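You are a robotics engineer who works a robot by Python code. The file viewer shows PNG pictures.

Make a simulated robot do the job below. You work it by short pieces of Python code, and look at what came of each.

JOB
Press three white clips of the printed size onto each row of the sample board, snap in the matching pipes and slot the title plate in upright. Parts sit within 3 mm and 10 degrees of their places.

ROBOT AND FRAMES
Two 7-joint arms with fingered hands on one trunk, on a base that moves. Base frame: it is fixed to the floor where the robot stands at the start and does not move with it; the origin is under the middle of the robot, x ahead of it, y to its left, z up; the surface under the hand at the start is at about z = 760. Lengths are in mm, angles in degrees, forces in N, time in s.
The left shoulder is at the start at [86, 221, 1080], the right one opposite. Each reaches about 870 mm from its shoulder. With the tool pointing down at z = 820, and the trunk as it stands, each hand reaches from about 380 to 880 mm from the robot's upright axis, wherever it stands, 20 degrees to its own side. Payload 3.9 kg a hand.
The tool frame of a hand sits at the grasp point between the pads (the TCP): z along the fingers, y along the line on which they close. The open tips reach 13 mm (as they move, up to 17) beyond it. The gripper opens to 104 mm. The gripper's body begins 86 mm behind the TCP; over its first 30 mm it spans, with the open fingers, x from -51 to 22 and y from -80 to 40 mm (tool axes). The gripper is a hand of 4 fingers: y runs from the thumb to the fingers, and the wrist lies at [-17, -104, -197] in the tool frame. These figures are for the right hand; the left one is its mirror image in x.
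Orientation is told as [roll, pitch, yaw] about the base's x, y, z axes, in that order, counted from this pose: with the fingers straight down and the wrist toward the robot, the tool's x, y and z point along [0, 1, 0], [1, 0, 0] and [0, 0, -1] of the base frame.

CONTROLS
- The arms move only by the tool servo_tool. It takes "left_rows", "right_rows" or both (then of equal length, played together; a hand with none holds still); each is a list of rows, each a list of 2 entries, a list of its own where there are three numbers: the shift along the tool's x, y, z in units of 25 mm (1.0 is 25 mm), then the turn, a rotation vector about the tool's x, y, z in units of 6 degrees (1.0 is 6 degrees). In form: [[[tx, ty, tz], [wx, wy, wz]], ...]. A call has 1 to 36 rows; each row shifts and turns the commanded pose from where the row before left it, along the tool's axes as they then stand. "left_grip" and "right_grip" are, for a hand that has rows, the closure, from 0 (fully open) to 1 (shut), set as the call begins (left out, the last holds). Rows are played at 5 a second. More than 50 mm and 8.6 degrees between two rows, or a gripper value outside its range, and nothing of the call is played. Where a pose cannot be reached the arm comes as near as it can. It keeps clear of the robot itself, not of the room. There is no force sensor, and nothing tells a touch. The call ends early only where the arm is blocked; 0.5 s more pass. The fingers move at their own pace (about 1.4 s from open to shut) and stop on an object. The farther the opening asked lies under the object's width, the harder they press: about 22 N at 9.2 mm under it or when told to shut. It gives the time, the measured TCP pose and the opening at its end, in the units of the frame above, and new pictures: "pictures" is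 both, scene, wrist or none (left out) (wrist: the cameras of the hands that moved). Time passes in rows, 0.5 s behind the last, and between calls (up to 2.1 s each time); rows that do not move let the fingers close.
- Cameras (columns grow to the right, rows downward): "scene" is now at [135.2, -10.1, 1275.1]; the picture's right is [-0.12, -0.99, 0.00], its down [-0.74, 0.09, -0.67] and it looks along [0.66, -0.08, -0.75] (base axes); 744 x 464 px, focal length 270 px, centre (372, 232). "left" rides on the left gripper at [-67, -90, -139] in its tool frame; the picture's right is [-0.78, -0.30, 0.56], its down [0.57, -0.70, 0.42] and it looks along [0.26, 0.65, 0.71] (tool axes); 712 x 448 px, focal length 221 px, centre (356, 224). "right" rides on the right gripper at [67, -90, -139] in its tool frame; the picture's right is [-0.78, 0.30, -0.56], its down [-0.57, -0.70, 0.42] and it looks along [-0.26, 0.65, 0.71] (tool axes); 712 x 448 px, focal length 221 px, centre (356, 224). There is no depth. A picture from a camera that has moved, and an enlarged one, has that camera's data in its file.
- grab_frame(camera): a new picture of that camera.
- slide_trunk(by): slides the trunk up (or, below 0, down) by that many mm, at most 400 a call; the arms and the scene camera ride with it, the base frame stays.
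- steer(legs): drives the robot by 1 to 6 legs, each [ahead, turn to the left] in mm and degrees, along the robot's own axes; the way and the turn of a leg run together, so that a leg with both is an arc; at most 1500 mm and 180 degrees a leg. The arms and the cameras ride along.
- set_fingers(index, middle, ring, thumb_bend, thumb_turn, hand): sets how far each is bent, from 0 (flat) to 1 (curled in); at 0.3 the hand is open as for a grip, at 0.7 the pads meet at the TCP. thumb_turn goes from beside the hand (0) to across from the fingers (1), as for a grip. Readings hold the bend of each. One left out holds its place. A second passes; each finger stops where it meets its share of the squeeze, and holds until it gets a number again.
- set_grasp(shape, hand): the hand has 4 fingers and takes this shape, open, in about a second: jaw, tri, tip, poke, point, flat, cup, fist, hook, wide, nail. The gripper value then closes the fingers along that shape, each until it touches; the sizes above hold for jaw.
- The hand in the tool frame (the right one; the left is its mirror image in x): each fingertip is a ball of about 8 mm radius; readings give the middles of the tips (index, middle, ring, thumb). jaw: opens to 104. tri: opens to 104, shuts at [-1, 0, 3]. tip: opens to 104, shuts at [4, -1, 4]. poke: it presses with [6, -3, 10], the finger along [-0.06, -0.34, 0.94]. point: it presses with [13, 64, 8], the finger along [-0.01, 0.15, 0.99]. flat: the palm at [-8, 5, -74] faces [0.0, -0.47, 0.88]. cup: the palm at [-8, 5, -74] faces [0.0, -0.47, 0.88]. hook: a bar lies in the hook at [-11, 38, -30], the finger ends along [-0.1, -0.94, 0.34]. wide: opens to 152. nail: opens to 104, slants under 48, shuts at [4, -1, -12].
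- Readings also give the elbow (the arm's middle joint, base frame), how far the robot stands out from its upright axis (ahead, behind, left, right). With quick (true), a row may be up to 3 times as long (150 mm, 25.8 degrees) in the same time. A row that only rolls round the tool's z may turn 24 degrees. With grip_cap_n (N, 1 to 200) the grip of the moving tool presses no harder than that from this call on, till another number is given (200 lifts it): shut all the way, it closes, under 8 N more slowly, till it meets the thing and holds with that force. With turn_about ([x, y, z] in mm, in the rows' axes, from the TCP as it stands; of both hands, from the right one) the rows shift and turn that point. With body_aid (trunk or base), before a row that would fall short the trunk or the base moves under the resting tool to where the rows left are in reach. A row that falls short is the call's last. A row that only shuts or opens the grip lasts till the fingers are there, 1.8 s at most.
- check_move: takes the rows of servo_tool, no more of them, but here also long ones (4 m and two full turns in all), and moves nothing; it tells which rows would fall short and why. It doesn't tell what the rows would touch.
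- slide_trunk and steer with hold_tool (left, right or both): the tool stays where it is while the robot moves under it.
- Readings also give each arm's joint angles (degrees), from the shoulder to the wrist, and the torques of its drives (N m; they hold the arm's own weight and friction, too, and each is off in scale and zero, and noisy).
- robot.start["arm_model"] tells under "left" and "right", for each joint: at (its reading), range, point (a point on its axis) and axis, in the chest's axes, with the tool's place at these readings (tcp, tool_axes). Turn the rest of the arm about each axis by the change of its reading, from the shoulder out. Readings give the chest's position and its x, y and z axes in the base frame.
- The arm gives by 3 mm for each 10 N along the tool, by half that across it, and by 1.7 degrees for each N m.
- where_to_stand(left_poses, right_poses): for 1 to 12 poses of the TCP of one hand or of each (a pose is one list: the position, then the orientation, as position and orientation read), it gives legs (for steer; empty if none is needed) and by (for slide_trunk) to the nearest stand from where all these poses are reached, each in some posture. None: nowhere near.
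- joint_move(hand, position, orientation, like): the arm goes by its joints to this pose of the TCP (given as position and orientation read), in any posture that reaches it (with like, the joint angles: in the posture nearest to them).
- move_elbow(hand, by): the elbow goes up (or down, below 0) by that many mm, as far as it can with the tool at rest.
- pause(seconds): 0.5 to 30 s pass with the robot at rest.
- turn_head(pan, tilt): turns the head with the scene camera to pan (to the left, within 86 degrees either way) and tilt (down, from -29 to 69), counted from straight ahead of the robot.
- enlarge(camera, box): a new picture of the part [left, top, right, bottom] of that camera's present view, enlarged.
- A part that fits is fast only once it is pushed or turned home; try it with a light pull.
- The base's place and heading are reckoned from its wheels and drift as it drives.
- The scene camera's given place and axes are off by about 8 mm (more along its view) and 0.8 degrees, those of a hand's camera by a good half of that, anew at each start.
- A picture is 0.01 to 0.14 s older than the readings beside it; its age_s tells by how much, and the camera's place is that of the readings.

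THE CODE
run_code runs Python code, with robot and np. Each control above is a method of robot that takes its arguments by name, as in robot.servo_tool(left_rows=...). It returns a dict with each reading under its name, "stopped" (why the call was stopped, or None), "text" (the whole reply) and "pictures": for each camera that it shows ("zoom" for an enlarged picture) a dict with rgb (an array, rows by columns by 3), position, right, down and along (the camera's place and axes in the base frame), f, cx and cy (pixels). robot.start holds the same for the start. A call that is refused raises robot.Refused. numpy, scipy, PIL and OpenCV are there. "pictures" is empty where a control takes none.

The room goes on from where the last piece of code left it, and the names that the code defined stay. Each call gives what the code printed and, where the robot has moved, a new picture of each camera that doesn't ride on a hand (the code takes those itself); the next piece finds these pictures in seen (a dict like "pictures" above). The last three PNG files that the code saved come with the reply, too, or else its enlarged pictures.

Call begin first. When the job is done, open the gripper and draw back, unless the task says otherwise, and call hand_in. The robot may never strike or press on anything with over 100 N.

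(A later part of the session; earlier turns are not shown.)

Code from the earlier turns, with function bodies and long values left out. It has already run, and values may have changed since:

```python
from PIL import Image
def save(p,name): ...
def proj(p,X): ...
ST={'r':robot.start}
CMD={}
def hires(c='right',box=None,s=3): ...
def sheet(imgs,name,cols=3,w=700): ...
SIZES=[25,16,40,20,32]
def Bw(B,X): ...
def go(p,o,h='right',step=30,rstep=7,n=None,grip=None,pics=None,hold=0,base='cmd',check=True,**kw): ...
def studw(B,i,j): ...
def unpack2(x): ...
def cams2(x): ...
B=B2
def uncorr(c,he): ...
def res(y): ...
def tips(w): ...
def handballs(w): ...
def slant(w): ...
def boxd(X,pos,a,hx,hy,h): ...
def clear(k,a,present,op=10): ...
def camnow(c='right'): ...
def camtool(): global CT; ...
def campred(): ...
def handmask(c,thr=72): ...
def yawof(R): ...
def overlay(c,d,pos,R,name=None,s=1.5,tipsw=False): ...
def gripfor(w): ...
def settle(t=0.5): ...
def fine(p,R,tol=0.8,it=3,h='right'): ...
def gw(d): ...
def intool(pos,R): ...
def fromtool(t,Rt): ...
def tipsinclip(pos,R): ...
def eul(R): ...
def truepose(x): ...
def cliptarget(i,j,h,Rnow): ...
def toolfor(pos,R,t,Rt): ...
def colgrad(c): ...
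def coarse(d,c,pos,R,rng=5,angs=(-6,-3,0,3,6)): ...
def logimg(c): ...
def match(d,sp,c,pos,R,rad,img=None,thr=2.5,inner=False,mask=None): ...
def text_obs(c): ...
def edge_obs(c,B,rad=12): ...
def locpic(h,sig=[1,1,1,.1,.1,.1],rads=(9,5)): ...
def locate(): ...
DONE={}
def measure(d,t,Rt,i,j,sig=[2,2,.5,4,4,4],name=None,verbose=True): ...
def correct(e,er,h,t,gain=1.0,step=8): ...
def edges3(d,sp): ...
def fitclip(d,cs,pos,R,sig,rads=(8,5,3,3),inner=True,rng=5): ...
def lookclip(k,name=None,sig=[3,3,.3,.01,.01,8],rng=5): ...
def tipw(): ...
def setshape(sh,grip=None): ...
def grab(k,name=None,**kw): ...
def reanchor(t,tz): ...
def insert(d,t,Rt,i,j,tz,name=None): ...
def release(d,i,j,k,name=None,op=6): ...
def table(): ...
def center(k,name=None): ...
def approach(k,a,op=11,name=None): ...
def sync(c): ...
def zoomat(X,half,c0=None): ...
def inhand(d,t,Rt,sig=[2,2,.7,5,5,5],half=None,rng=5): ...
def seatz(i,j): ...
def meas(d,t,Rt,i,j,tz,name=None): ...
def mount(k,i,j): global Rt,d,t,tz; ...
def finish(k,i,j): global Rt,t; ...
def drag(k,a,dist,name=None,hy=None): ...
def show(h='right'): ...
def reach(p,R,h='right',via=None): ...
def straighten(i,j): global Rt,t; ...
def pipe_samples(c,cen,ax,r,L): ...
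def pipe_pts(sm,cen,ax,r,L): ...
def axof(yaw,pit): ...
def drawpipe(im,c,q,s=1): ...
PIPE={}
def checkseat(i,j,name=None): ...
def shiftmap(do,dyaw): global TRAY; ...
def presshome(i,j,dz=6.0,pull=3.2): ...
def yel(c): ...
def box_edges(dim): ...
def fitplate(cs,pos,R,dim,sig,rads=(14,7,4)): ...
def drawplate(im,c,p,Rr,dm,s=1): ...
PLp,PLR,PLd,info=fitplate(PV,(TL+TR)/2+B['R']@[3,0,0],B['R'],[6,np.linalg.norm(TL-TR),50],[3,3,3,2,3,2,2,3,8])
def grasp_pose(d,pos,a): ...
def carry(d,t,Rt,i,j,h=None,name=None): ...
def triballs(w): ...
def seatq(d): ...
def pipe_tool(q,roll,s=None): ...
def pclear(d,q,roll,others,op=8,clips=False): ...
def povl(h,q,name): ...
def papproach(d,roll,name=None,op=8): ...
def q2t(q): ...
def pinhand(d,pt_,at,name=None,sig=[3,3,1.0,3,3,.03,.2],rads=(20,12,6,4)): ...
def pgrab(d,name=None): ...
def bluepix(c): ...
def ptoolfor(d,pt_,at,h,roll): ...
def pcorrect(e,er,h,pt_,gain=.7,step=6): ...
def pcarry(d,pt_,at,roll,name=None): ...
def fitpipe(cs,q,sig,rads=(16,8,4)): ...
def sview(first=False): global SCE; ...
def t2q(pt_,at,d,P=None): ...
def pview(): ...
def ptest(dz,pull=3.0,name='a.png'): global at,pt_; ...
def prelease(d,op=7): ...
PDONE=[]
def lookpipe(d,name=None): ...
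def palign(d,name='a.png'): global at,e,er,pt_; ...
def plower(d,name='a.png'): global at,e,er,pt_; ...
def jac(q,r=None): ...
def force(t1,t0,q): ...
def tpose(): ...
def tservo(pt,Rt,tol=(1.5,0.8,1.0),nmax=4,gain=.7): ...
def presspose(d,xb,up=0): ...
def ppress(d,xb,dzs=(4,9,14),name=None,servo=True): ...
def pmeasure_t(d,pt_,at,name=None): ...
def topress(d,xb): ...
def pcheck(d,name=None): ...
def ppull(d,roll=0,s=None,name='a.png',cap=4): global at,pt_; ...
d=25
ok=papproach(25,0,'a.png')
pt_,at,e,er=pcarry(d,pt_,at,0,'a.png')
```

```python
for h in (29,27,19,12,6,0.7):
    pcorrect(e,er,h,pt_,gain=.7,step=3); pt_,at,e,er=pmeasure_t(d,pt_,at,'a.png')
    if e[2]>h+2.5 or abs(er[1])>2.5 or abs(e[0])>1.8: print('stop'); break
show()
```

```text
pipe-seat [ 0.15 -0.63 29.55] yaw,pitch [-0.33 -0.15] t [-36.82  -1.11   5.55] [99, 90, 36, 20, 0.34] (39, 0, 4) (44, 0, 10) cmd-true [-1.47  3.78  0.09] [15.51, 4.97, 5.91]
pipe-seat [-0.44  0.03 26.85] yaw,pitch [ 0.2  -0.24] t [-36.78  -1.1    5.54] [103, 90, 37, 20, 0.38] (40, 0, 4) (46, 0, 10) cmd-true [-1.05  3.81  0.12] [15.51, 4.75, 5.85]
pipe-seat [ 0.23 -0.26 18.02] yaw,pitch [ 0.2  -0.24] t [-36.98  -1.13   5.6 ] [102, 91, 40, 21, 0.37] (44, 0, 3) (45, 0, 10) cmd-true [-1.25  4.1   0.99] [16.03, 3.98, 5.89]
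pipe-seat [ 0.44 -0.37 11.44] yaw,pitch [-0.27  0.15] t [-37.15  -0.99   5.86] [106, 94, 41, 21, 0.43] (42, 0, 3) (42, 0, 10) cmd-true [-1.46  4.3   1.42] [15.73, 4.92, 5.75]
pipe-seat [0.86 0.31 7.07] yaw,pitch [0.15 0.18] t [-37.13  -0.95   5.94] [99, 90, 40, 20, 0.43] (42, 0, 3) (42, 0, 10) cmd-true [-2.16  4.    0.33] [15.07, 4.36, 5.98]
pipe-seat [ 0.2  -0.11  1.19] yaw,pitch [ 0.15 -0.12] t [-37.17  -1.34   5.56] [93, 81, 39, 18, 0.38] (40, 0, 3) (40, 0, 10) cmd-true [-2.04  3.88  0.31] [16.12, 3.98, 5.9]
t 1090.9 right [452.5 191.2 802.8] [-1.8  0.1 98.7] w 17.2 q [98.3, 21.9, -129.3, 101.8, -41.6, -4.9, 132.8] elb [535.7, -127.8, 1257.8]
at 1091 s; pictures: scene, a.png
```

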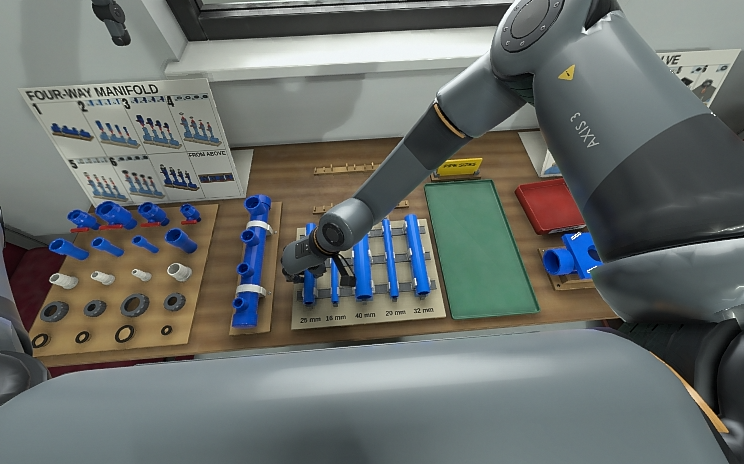

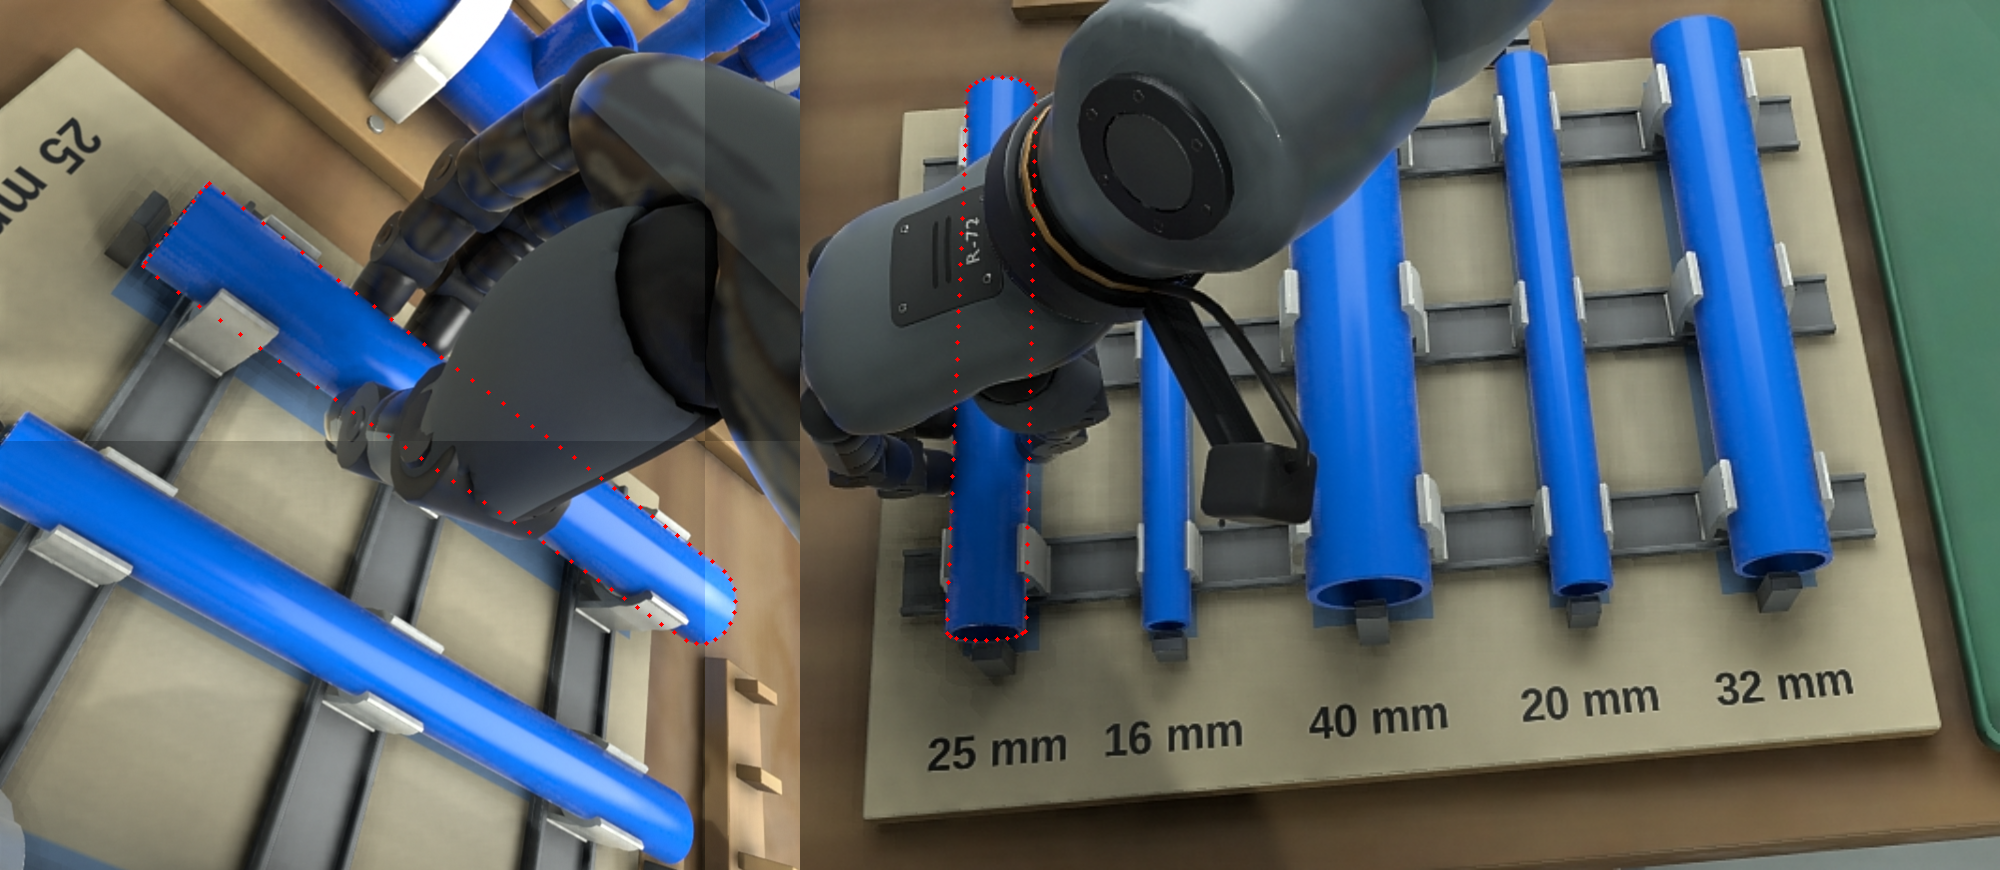

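```python
p,Ra=CMD['right']; go(p-[0,0,3],Ra,step=2,hold=2); pt_,at,e,er=pmeasure_t(d,pt_,at)
p,Ra=CMD['right']
go(p,Ra,grip=gripfor(d-2+7),hold=3); go(p+[0,0,d/2+27],Ra,step=8)
r=go(*CMD['right'],grip=1.0,hold=4); print(r['right_fingertips'])
def press3(d,dz=(7,14),xs=(0,75,-75)):
    for xb in xs:
        pt,Rt=presspose(d,xb,14); rr=reach(pt,Rt); print(d,xb,rr)
        if 'every row' not in rr: continue
        topress(d,xb); ppress(d,xb,dzs=dz)
        go(CMD['right'][0]+[0,0,8],CMD['right'][1])
    show()
press3(25); print(ppull(25)); show()
```

```text
pipe-seat [-0.09 -0.42  0.43] yaw,pitch [ 0.14 -0.17] t [-37.21  -1.54   4.84] [93, 84, 38, 17, 0.34] (38, 0, 3) (40, 0, 10) cmd-true [-1.76  4.01 -1.48] [14.6, 2.88, 4.88]
[[7.0, 4.9, 3.3], [-11.1, 0.5, 1.9], [-30.2, -6.1, -60.2], [-0.7, -3.0, 1.4]]
25 0 every row is in reach
  terr [0.75 0.98 2.7 ] (42, 0, 2)
  terr [-1.53 -0.52 -0.05] (42, 0, 2)
 dz 7 tcp-contact [ 0.8  0.4 -3.4] defl 3.6 F~ 12 Ftq -10.9 [[6.4, 3.2, 2.7], [-11.1, 0.5, 1.9], [-30.0, -5.9, -63.9], [-0.7, -3.0, 1.4]]
 dz 14 tcp-contact [ 0.9  2.  -1.7] defl 12.3 F~ 41 Ftq -22.9 [[7.1, 3.5, 3.0], [-11.1, 0.5, 1.9], [-30.0, -5.9, -63.9], [-0.7, -3.6, 1.8]]
25 75 every row is in reach
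  terr [-0.26 -0.25  0.53] (40, 0, 0)
 dz 7 tcp-contact [-0.3  0.6 -2.9] defl 4.1 F~ 14 Ftq -7.9 [[6.8, 4.4, 2.4], [-11.1, 0.5, 1.9], [-30.0, -5.9, -63.9], [-0.9, -3.2, 1.1]]
 dz 14 tcp-contact [-0.1  2.5 -1.9] defl 12.1 F~ 40 Ftq -20.8 [[6.6, 3.0, 2.6], [-11.1, 0.5, 1.9], [-30.0, -5.9, -63.9], [-0.9, -3.2, 1.1]]
25 -75 every row is in reach
  terr [-0.25 -1.7   0.09] (31, 0, 5)
  terr [-0.06  2.25 -0.73] (37, 0, 5)
  terr [-1.31  0.54 -0.96] (31, 0, 5)
 dz 7 tcp-contact [-1.   0.7 -0.9] defl 6.1 F~ 20 Ftq -14.3 [[7.6, 3.4, 3.0], [-11.1, 0.5, 1.9], [-30.0, -5.9, -63.9], [-0.9, -3.2, 1.1]]
 dz 14 tcp-contact [-2.   2.8 -1.6] defl 12.4 F~ 41 Ftq -27.2 [[7.3, 2.5, 3.1], [-11.1, 0.5, 1.9], [-30.0, -5.9, -63.9], [-1.0, -4.2, 1.3]]
t 1122.9 right [414.2 184.3 836.3] [-0.1  0.1 97.7] w 0.0 q [107.7, 21.1, -131.4, 111.7, -38.5, -10.1, 138.4] elb [528.0, -108.8, 1304.0]
  terr [-2.89  4.08  0.33] (37, 0, 4)
  terr [-0.26  1.2  -0.17] (35, 0, 4)
  terr [ 2.6   1.09 -0.82] (32, 0, 4)
  terr [2.19 1.88 1.41] (32, 0, 3)
  terr [ 0.02 -0.8   0.46] (32, 0, 3)
free [-1.    2.94  1.25] [15.38, 4.21, 5.76, 0.95, 0.27, -0.4, 0.0]
w 22.2
pipe-seat [-0.16 -0.41  0.57] yaw,pitch [ 0.12 -0.11] t [-38.7   -2.06   1.74] [95, 84, 37, 16, 0.34] (34, 0, 3) (40, 0, 10) cmd-true [-0.2   3.4   0.85] [15.57, 4.03, 5.05]
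   k 0 defl -0.4 Ftq -1.1 rise 0.5 22.2
pipe-seat [-0.28 -0.47  0.7 ] yaw,pitch [ 0.11 -0.08] t [-38.12  -2.25   2.24] [93, 84, 38, 17, 0.38] (37, 0, 3) (39, 0, 10) cmd-true [-0.64  3.24  1.03] [16.36, 5.83, 5.94]
   k 1 defl -0.2 Ftq 2.3 rise 1.0 22.0
pipe-seat [-0.18 -0.5   0.66] yaw,pitch [ 0.18 -0.31] t [-37.97  -2.48   3.65] [90, 81, 36, 15, 0.34] (36, 0, 3) (39, 0, 10) cmd-true [-0.85  2.99  0.41] [15.66, 5.07, 6.07]
   k 2 defl -0.8 Ftq 1.4 rise 2.5 22.0
pipe-seat [-0.3  -0.46  0.61] yaw,pitch [ 0.13 -0.16] t [-37.21  -2.07   4.28] [92, 83, 38, 18, 0.36] (36, 0, 3) (39, 0, 10) cmd-true [-1.54  3.3   0.64] [15.59, 5.51, 5.47]
   k 3 defl -0.6 Ftq 0.4 rise 3.1 22.3
pipe-seat [-0.26 -0.42  0.52] yaw,pitch [ 0.1  -0.11] t [-37.24  -2.     5.11] [93, 84, 37, 17, 0.34] (35, 0, 3) (40, 0, 10) cmd-true [-1.56  3.32  0.7 ] [16.41, 5.37, 5.42]
   k 4 defl -0.6 Ftq 1.4 rise 3.8 22.3
True
t 1140.2 right [450.7 191.3 837.7] [-0.1  0.1 97.7] w 30.3 q [102.4, 25.6, -127.8, 106.3, -38.1, -2.6, 132.4] elb [535.0, -140.6, 1286.7]
at 1140 s; pictures: scene, a.png
```

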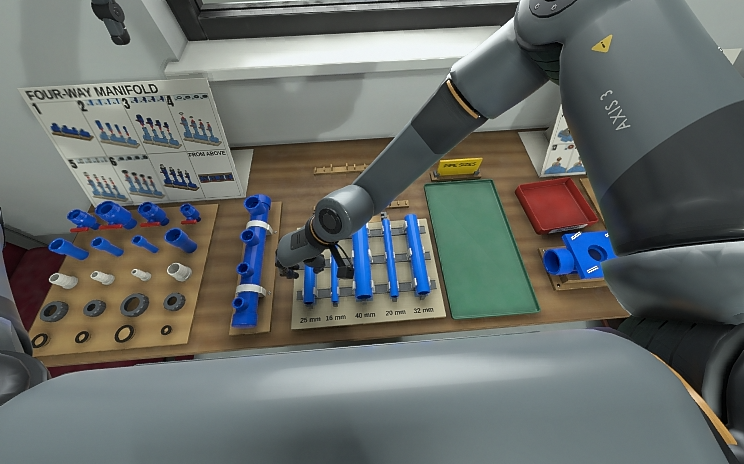

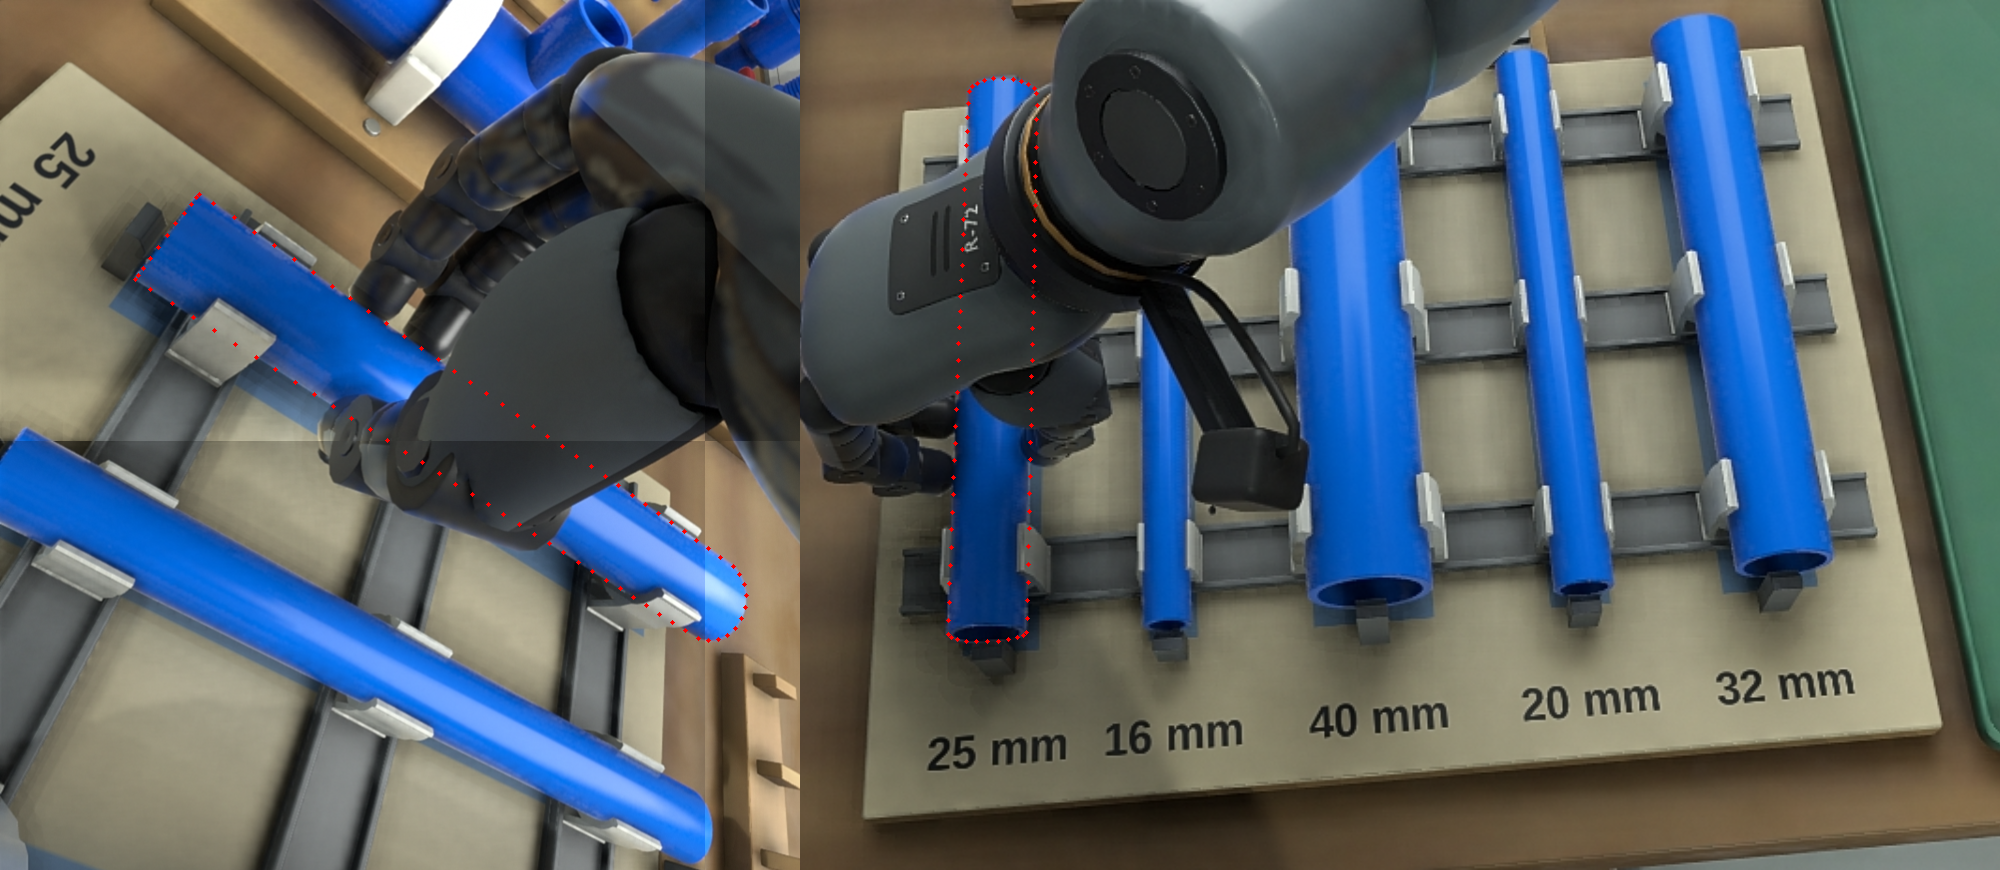

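```python
print(ppull(25,cap=7.5,name=None)); show()
PIPE.pop(25); PDONE.append(25)
for dd in (16,20,32):
    for xb in (-75,0,75):
        p,R=presspose(dd,xb,-2); hb=triballs(0); X=p+hb[:,:3]@R.T; out=[]
        for k in PDONE:
            if k==dd: continue
            q2=seatq(k); v=X-q2[:3]; ax=axof(q2[3],0); out.append(((np.linalg.norm(v-np.outer(v@ax,ax),axis=1)-k/2-hb[:,3]).min().round(1),k))
        for (i,j) in DONE:
            if SIZES[j]!=dd: out.append(((boxd(X,Bw(B,B['tgt'][(i,j)]),B['yaw']+90,.64*SIZES[j],8,1.2*SIZES[j])-hb[:,3]).min().round(1),(i,j)))
        print(dd,xb,min(out,key=lambda z:z[0]))
```

```text
terr [-0.36  4.12  0.99] (40, 0, 4)
  terr [-1.07  3.13  0.3 ] (36, 0, 4)
  terr [0.14 0.7  1.1 ] (32, 0, 4)
  terr [-0.24 -0.54 -0.52] (33, 0, 3)
free [-1.46  3.28  0.19] [16.0, 4.56, 5.69, 1.18, 0.25, -0.41, 0.02]
w 18.1
pipe-seat [-0.3  -0.52  0.75] yaw,pitch [ 0.15 -0.17] t [-37.11  -2.19   1.88] [95, 81, 36, 15, 0.35] (36, 0, 3) (39, 0, 10) cmd-true [-1.8   3.29  0.45] [15.49, 4.5, 5.52]
   k 0 defl 0.3 Ftq -1.0 rise -0.4 18.1
pipe-seat [-0.34 -0.51  0.71] yaw,pitch [ 0.12 -0.14] t [-37.07  -2.18   1.92] [95, 81, 35, 14, 0.37] (35, 0, 3) (39, 0, 10) cmd-true [-1.8   3.28  1.24] [15.48, 4.31, 5.56]
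   k 1 defl 1.1 Ftq -1.1 rise -0.4 18.1
pipe-seat [-0.26 -0.43  0.54] yaw,pitch [ 0.12 -0.18] t [-37.12  -2.04   2.51] [95, 83, 37, 16, 0.37] (36, 0, 3) (39, 0, 10) cmd-true [-1.84  3.34  1.58] [16.49, 4.31, 6.25]
   k 2 defl 1.4 Ftq 1.4 rise 0.1 17.8
pipe-seat [-0.24 -0.57  0.82] yaw,pitch [ 0.21 -0.34] t [-37.06  -2.34   3.  ] [94, 85, 39, 18, 0.34] (36, 0, 3) (39, 0, 10) cmd-true [-1.89  3.18  1.63] [16.39, 5.41, 6.94]
   k 3 defl 1.4 Ftq 3.1 rise 0.8 17.7
pipe-seat [-0.3  -0.62  0.81] yaw,pitch [ 0.23 -0.36] t [-37.05  -2.66   4.09] [91, 84, 37, 17, 0.32] (37, 0, 3) (39, 0, 10) cmd-true [-1.82  2.91  1.33] [16.74, 5.2, 6.88]
   k 4 defl 1.1 Ftq 3.4 rise 1.9 17.7
True
t 1155.9 right [451.3 191.4 836.1] [ 0.   0.1 97.6] w 29.5 q [102.1, 25.5, -127.8, 106.2, -36.0, -2.8, 130.2] elb [534.9, -138.8, 1279.4]
16 -75 (np.float64(7.0), (0, 2))
16 0 (np.float64(7.0), (1, 2))
16 75 (np.float64(7.0), (2, 2))
20 -75 (np.float64(13.1), (0, 2))
20 0 (np.float64(13.1), (1, 2))
20 75 (np.float64(13.1), (2, 2))
32 -75 (np.float64(41.5), (0, 3))
32 0 (np.float64(41.5), (1, 3))
32 75 (np.float64(41.5), (2, 3))
at 1156 s; pictures: scene, 3942_zoom.png, 3943_zoom.png, 3944_zoom.png
```

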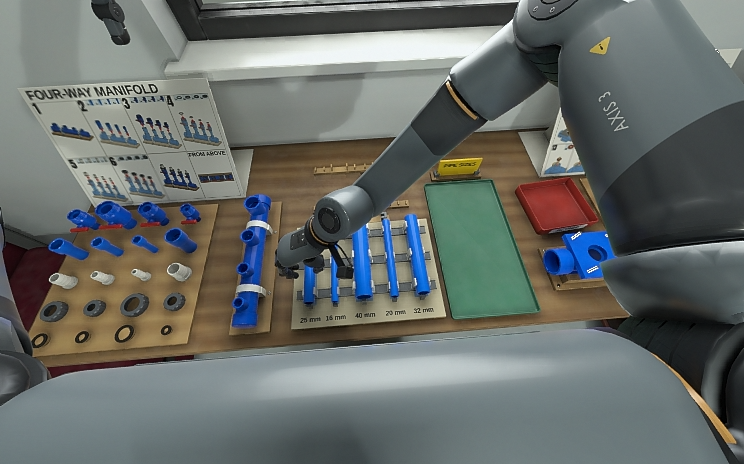

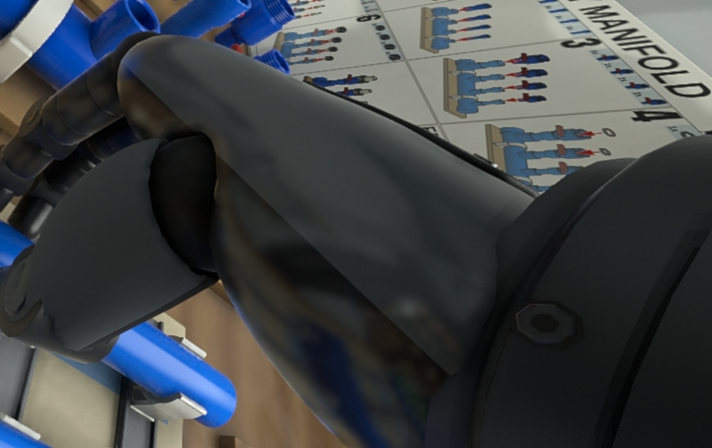

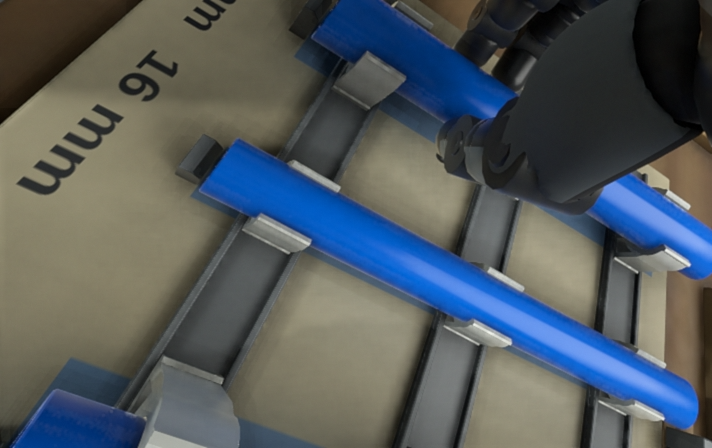

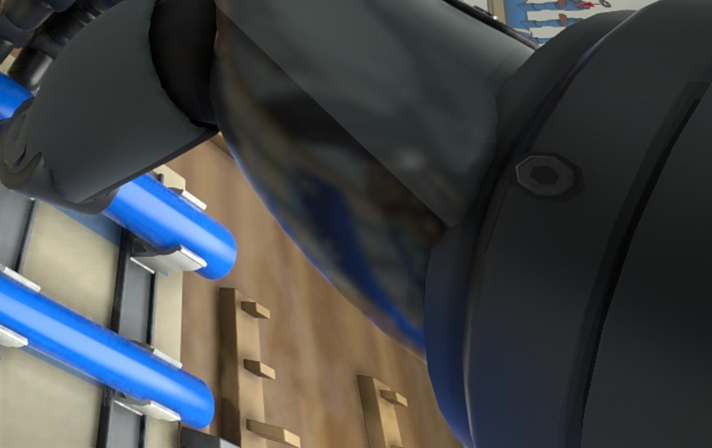

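```python
def hop(d,xb,z=868):
    p,Ra=CMD['right']; go([p[0],p[1],z],Ra,step=15); pt,Rt=presspose(d,xb,4); go([pt[0],pt[1],z],Rt,step=25,grip=1.0,hold=3)
hop(16,0); press3(16,dz=(6,12)); pcheck(16); save(hires('right',[100,0,556,400],2),'a.png')
```

```text
16 0 every row is in reach
  terr [ 0.66 -0.53  1.43] (35, 0, 2)
 dz 6 tcp-contact [-0.5  1.6 -2.7] defl 3.3 F~ 11 Ftq -5.8 [[7.8, 6.0, 3.9], [-10.5, 0.9, 2.0], [-30.5, -5.8, -57.6], [0.2, -3.8, 3.7]]
 dz 12 tcp-contact [ 0.3  1.9 -3.3] defl 8.7 F~ 29 Ftq -15.7 [[6.9, 3.2, 3.5], [-10.8, -0.8, 2.7], [-29.9, -7.2, -56.8], [0.2, -3.8, 3.7]]
16 75 every row is in reach
  terr [-1.49  0.75  2.18] (32, 0, 0)
  terr [ 0.03  1.43 -2.09] (35, 0, 0)
  terr [ 1.21 -0.85  0.7 ] (33, 0, 0)
 dz 6 tcp-contact [-2.7  1.8 -2.2] defl 3.8 F~ 13 Ftq -8.7 [[6.8, 4.7, 3.9], [-11.5, 1.4, 1.4], [-29.9, -5.7, -62.0], [0.1, 1.2, 0.9]]
 dz 12 tcp-contact [-2.7  1.1 -2.3] defl 9.7 F~ 32 Ftq -18.7 [[6.8, 4.7, 3.9], [-11.5, 1.4, 1.4], [-29.2, -6.0, -61.8], [1.1, 1.0, 1.3]]
16 -75 every row is in reach
  terr [ 1.02 -0.02 -0.91] (33, 0, 6)
 dz 6 tcp-contact [ 1.1  2.  -2.1] defl 3.9 F~ 13 Ftq -12.0 [[7.0, 5.3, 3.7], [-10.4, 0.9, 2.5], [-29.9, -5.9, -58.2], [0.7, 1.9, 0.1]]
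 dz 12 tcp-contact [ 1.3 -0.  -2.9] defl 9.1 F~ 30 Ftq -24.3 [[7.5, 5.8, 5.1], [-10.8, 0.6, 2.2], [-30.2, -5.0, -63.2], [0.1, 3.4, -0.1]]
t 1197.3 right [420.6 127.  824.5] [ 0.   0.1 97.6] w 0.2 q [101.9, 32.5, -134.4, 118.1, -38.1, -10.7, 125.3] elb [534.9, -175.4, 1283.6]
16 pipe-seat [ 0.23  0.13 -0.41] [-0.08  0.13] {'n': 124, 'inl': 102, 'ends': 43, 'near': 22, 'med': 0.47}
at 1200 s; pictures: scene, a.png
```

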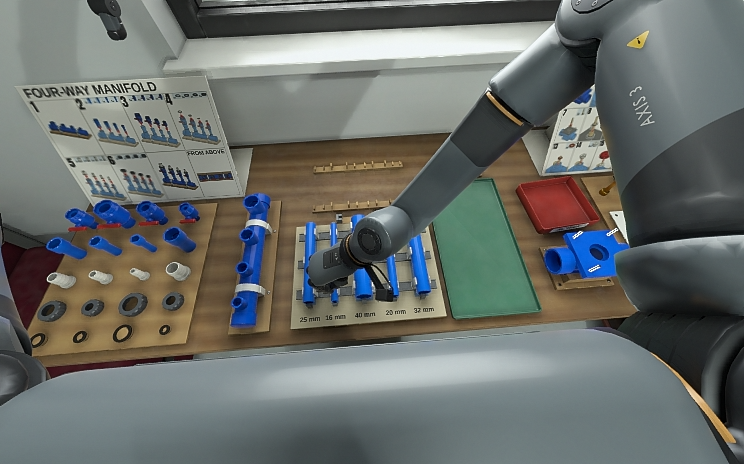

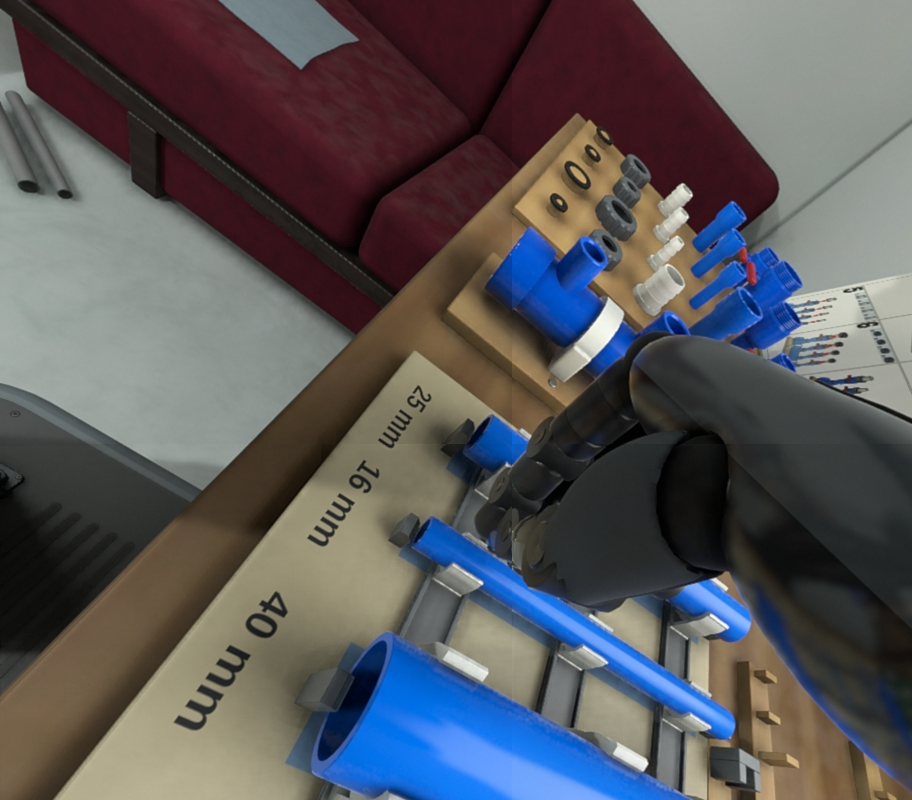

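```python
hop(20,0); show(); press3(20,dz=(6,12)); pcheck(20)
hop(32,0); show(); press3(32,dz=(7,14),xs=(75,-75)); pcheck(32); save(hires('right',[100,0,556,400],2),'a.png')
```

```text
t 1206.4 right [513.6  -2.5 867.9] [ 0.   0.1 97.6] w 0.2 q [89.4, 71.9, -124.0, 119.3, -44.9, 18.5, 104.7] elb [466.8, -366.0, 1275.6]
20 0 every row is in reach
  terr [ 0.37  1.5  -0.11] (54, 0, 2)
  terr [0.39 0.07 1.32] (54, 0, 2)
 dz 6 tcp-contact [-0.8  1.  -1.6] defl 4.4 F~ 15 Ftq -6.2 [[7.3, 6.1, 5.3], [-10.9, -2.0, 0.9], [-30.0, -4.8, -63.0], [1.1, 2.8, 0.1]]
 dz 12 tcp-contact [-0.9  1.4 -3.2] defl 8.8 F~ 29 Ftq -17.5 [[7.3, 6.1, 5.3], [-10.9, -2.0, 0.9], [-29.8, -5.5, -61.7], [1.1, 2.8, 0.1]]
20 75 every row is in reach
  terr [0.68 2.69 1.04] (52, 0, 0)
  terr [-1.29  0.21  1.16] (48, 0, 0)
 dz 6 tcp-contact [ 0.1  1.6 -1. ] defl 5.0 F~ 17 Ftq -5.3 [[7.2, 7.7, 4.7], [-10.9, -2.0, 0.9], [-30.0, -6.2, -61.4], [1.5, 3.2, 0.8]]
 dz 12 tcp-contact [ 0.2  0.7 -2.8] defl 9.2 F~ 31 Ftq -14.9 [[6.4, 7.3, 4.7], [-10.9, -3.0, 0.3], [-30.1, -4.3, -62.4], [1.6, 3.7, 0.3]]
20 -75 every row is in reach
  terr [-0.94  1.18 -1.52] (47, 0, 7)
  terr [2.36 1.83 1.75] (47, 0, 7)
  terr [-2.35 -0.54 -1.02] (42, 0, 7)
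 dz 6 tcp-contact [ 1.1  3.6 -3.3] defl 2.7 F~ 9 Ftq -6.7 [[6.7, 8.1, 5.3], [-10.8, -5.0, -0.7], [-29.6, -5.0, -62.7], [0.3, 4.7, 0.0]]
 dz 12 tcp-contact [ 1.4  3.  -3.4] defl 8.6 F~ 29 Ftq -16.5 [[6.7, 8.1, 5.3], [-10.8, -5.0, -0.7], [-30.0, -5.6, -62.1], [0.3, 4.7, 0.0]]
t 1250.5 right [438.7  -5.8 830.9] [-0.1  0.  97.6] w 0.2 q [90.6, 67.5, -135.8, 127.0, -49.6, 3.2, 106.2] elb [476.7, -349.3, 1271.4]
20 pipe-seat [ 0.23  0.18 -0.56] [-0.02 -0.01] {'n': 125, 'inl': 103, 'ends': 40, 'near': 21, 'med': 0.42}
t 1256.3 right [522.  -64.5 868.6] [-0.1  0.1 97.7] w 0.2 q [85.5, 83.3, -123.5, 119.7, -42.0, 25.3, 92.5] elb [420.4, -403.1, 1273.5]
32 75 every row is in reach
  terr [-1.73 -0.1   0.1 ] (45, 0, 0)
 dz 7 tcp-contact [ 3.1  1.9 -0.5] defl 6.5 F~ 22 Ftq -11.3 [[7.5, 9.5, 6.0], [-11.3, -4.4, -0.9], [-30.3, -5.3, -59.2], [1.4, 3.2, 1.3]]
 dz 14 tcp-contact [ 3.   1.4 -1.2] defl 12.8 F~ 43 Ftq -24.3 [[7.5, 9.5, 6.0], [-10.6, -5.3, -0.7], [-29.7, -7.7, -57.8], [1.5, 1.9, -0.1]]
32 -75 every row is in reach
  terr [-1.07 -0.29  0.24] (32, 0, 6)
 dz 7 tcp-contact [ 0.4 -1.6 -3.6] defl 3.4 F~ 11 Ftq -13.2 [[7.8, 9.6, 4.9], [-10.8, -5.2, -1.5], [-30.2, -5.2, -56.7], [1.9, 3.2, -0.7]]
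 dz 14 tcp-contact [-0.3  0.7 -4.3] defl 9.7 F~ 32 Ftq -25.2 [[8.0, 9.1, 5.2], [-10.8, -5.2, -1.5], [-29.7, -6.4, -57.8], [2.6, 2.1, 0.1]]
t 1280.5 right [446.1 -71.8 846.5] [-0.1  0.2 97.7] w 0.2 q [80.8, 87.8, -127.6, 129.2, -55.4, 17.2, 98.2] elb [394.8, -421.7, 1266.2]
32 pipe-seat [ 0.37  0.09 -0.15] [ 0.08 -0.17] {'n': 106, 'inl': 88, 'ends': 30, 'near': 15, 'med': 0.35}
at 1284 s; pictures: scene, a.png
```

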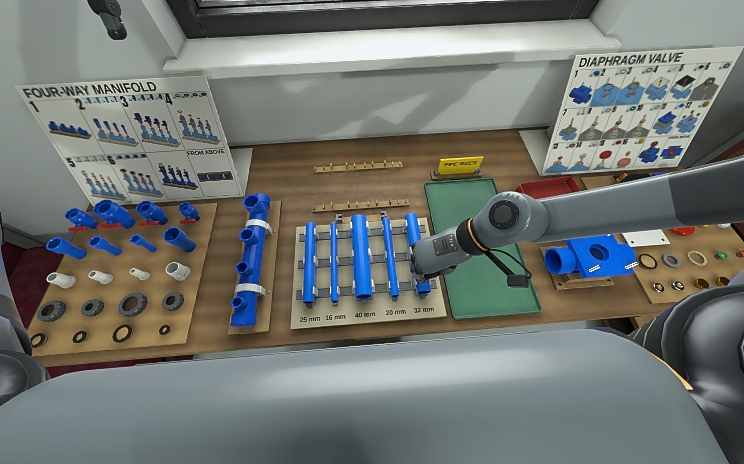

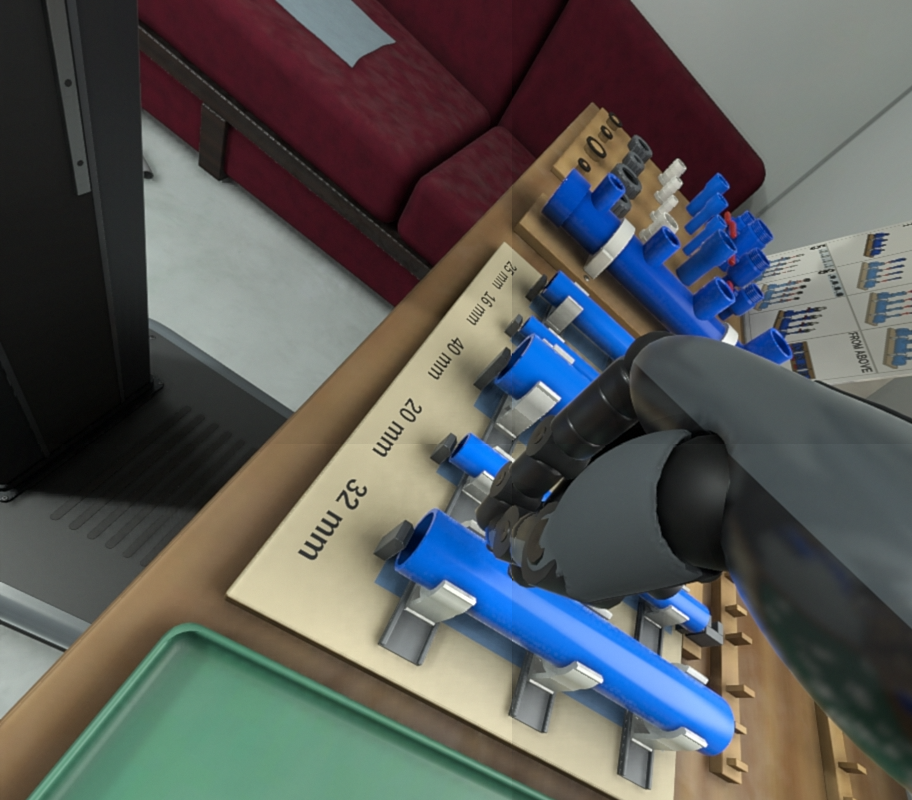

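```python
p,Ra=CMD['right']; go([p[0],p[1],885],Ra,grip=gripfor(20)); go([520,-90,885],Ra); show()
sc,sli=sview(); print(sli)
for yb in (52,-68):
    uv=proj(sc,Bw(B,np.array([121,yb,12.]))[None]); print(uv)
print(sc['f'],sc['cx'],sc['cy'],np.asarray(sc['rgb']).shape)
```

```text
t 1287.9 right [523.1 -92.8 882. ] [ 0.   0.  97.8] w 20.2 q [80.0, 90.4, -116.5, 120.3, -45.2, 31.6, 92.2] elb [391.5, -421.9, 1274.7]
(50, 0, 10, 0.26, [0.86, 0.78, 0.29])
[[265.24  24.14]]
[[432.39  12.07]]
1004.0 386.8 74.2 (464, 744, 3)
at 1288 s; pictures: scene, 4225_zoom.png
```

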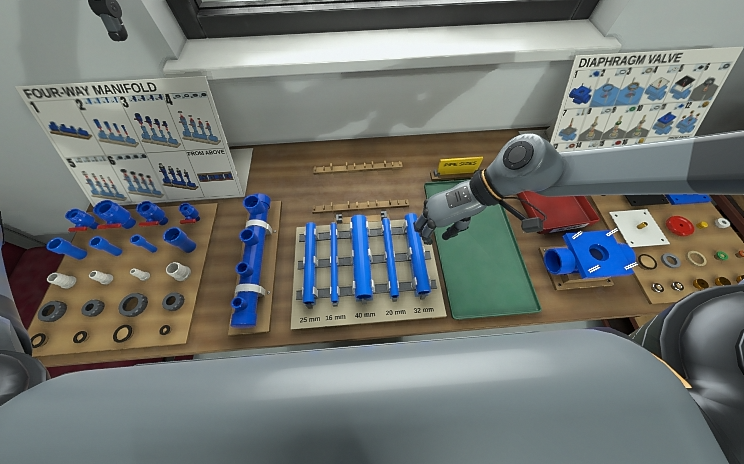

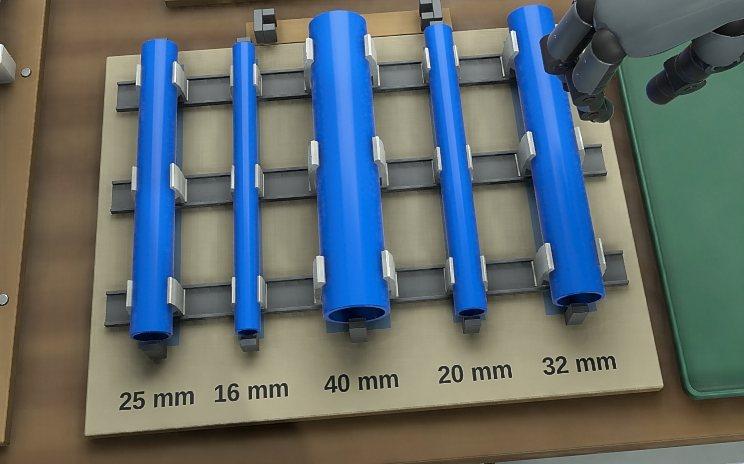

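```python
HV=[]
def hview(Xb,o,blocks=(52,-68),half=30):
    p=Bw(B,np.array(Xb,float)); c,Ra=CMD['right']
    go([c[0],c[1],max(c[2],880)],Ra); go([p[0],p[1],max(p[2],880)],o); go(p,o,hold=2); settle(0.8); show()
    x,hc,li=locate(); print(li,x.round(2)); out=dict(x=x,li=li,full=hc,z={})
    for yb in blocks:
        X=Bw(B,np.array([121,yb,10.])); uv=proj(campred(),X); print(yb,uv)
        if 30<uv[0]<680 and 20<uv[1]<430: out['z'][yb]=zoomat(X,half)
    HV.append(out); return out
v=hview([190,-5,60],[0,0,97.3])
ims=[np.asarray(z['rgb']) for z in v['z'].values()]; print([i.shape for i in ims])
Image.fromarray(np.hstack(ims)).save('a.png'); save(v['full'],'b.png')
```

```text
t 1292.4 right [693.3  90.7 832.5] [-0.1  0.1 97.6] w 20.2 q [78.2, 41.4, -107.0, 70.1, -31.2, 38.0, 96.0] elb [530.6, -246.4, 1194.0]
(17, 0, 0, 0.2, [0.17, 0.21, 0.38]) [ 0.61 -0.28  0.3  -0.01  0.   -0.02]
52 [292.27 200.27]
-68 [203.89 313.11]
[(448, 712, 3), (448, 712, 3)]
at 1292 s; pictures: scene, a.png, b.png
```

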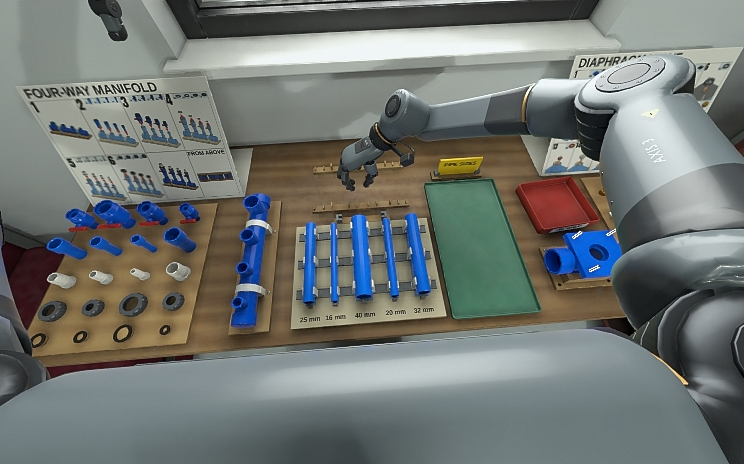

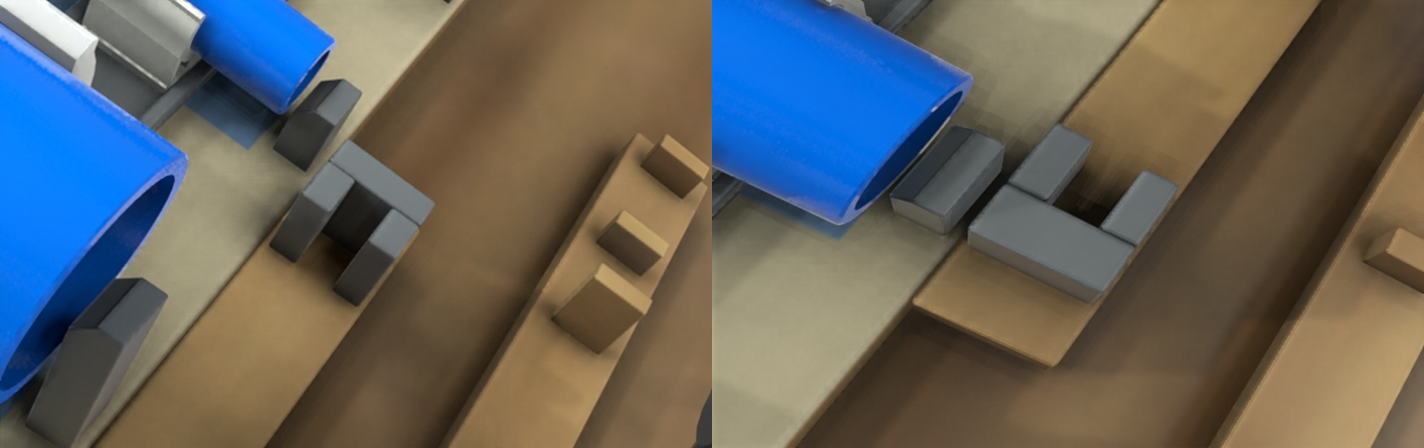

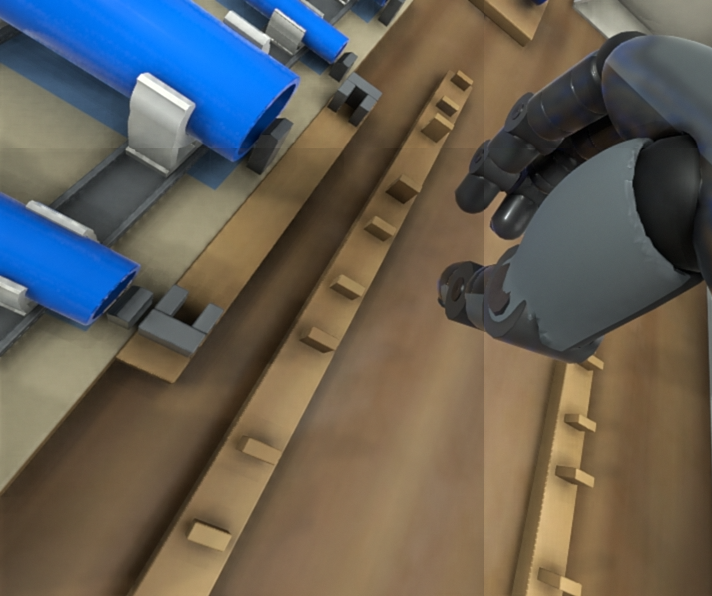

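```python
v=hview([190,60,60],[0,0,97.3]); v2=hview([150,-20,100],[0,0,70])
ims=[np.asarray(z['rgb']) for vv in (v,v2) for z in vv['z'].values()]; sheet(ims,'a.png',cols=2,w=712)
for yaw in (7.3,):
    for X in (Bw(B,np.array([121,-8,110.])),Bw(B,np.array([121,-8,45.])),PLp+[0,0,-12],PLp+[0,0,60]):
        print(X,reach(X,[0,0,yaw],via=[X[0],X[1],900]))
```

```text
t 1296.2 right [684.9 153.9 832.6] [-0.1  0.1 97.7] w 20.2 q [80.2, 31.9, -107.6, 64.6, -31.2, 36.4, 101.2] elb [537.8, -200.7, 1181.6]
(19, 0, 0, 0.12, [0.17, 0.23, 0.39]) [ 0.4   0.41 -0.01  0.   -0.   -0.  ]
52 [255.14 248.75]
-68 [104.16 444.15]
t 1299.8 right [657.2  69.1 872.1] [-0.3  0.  70.1] w 20.2 q [95.7, 52.7, -124.4, 97.4, -38.5, 9.7, 133.4] elb [517.1, -278.5, 1282.1]
(31, 0, 0, 0.21, [0.23, 0.2, 0.3]) [ 1.   -0.39  0.58 -0.   -0.01  0.01]
52 [282.64 224.56]
-68 [275.37 344.23]
[625.16  79.96 884.  ] every row is in reach
[625.16  79.96 819.  ] every row is in reach
[ 796.46 -189.41  822.3 ] every row is in reach
[ 796.46 -189.41  894.3 ] every row is in reach
at 1300 s; pictures: scene, a.png
```

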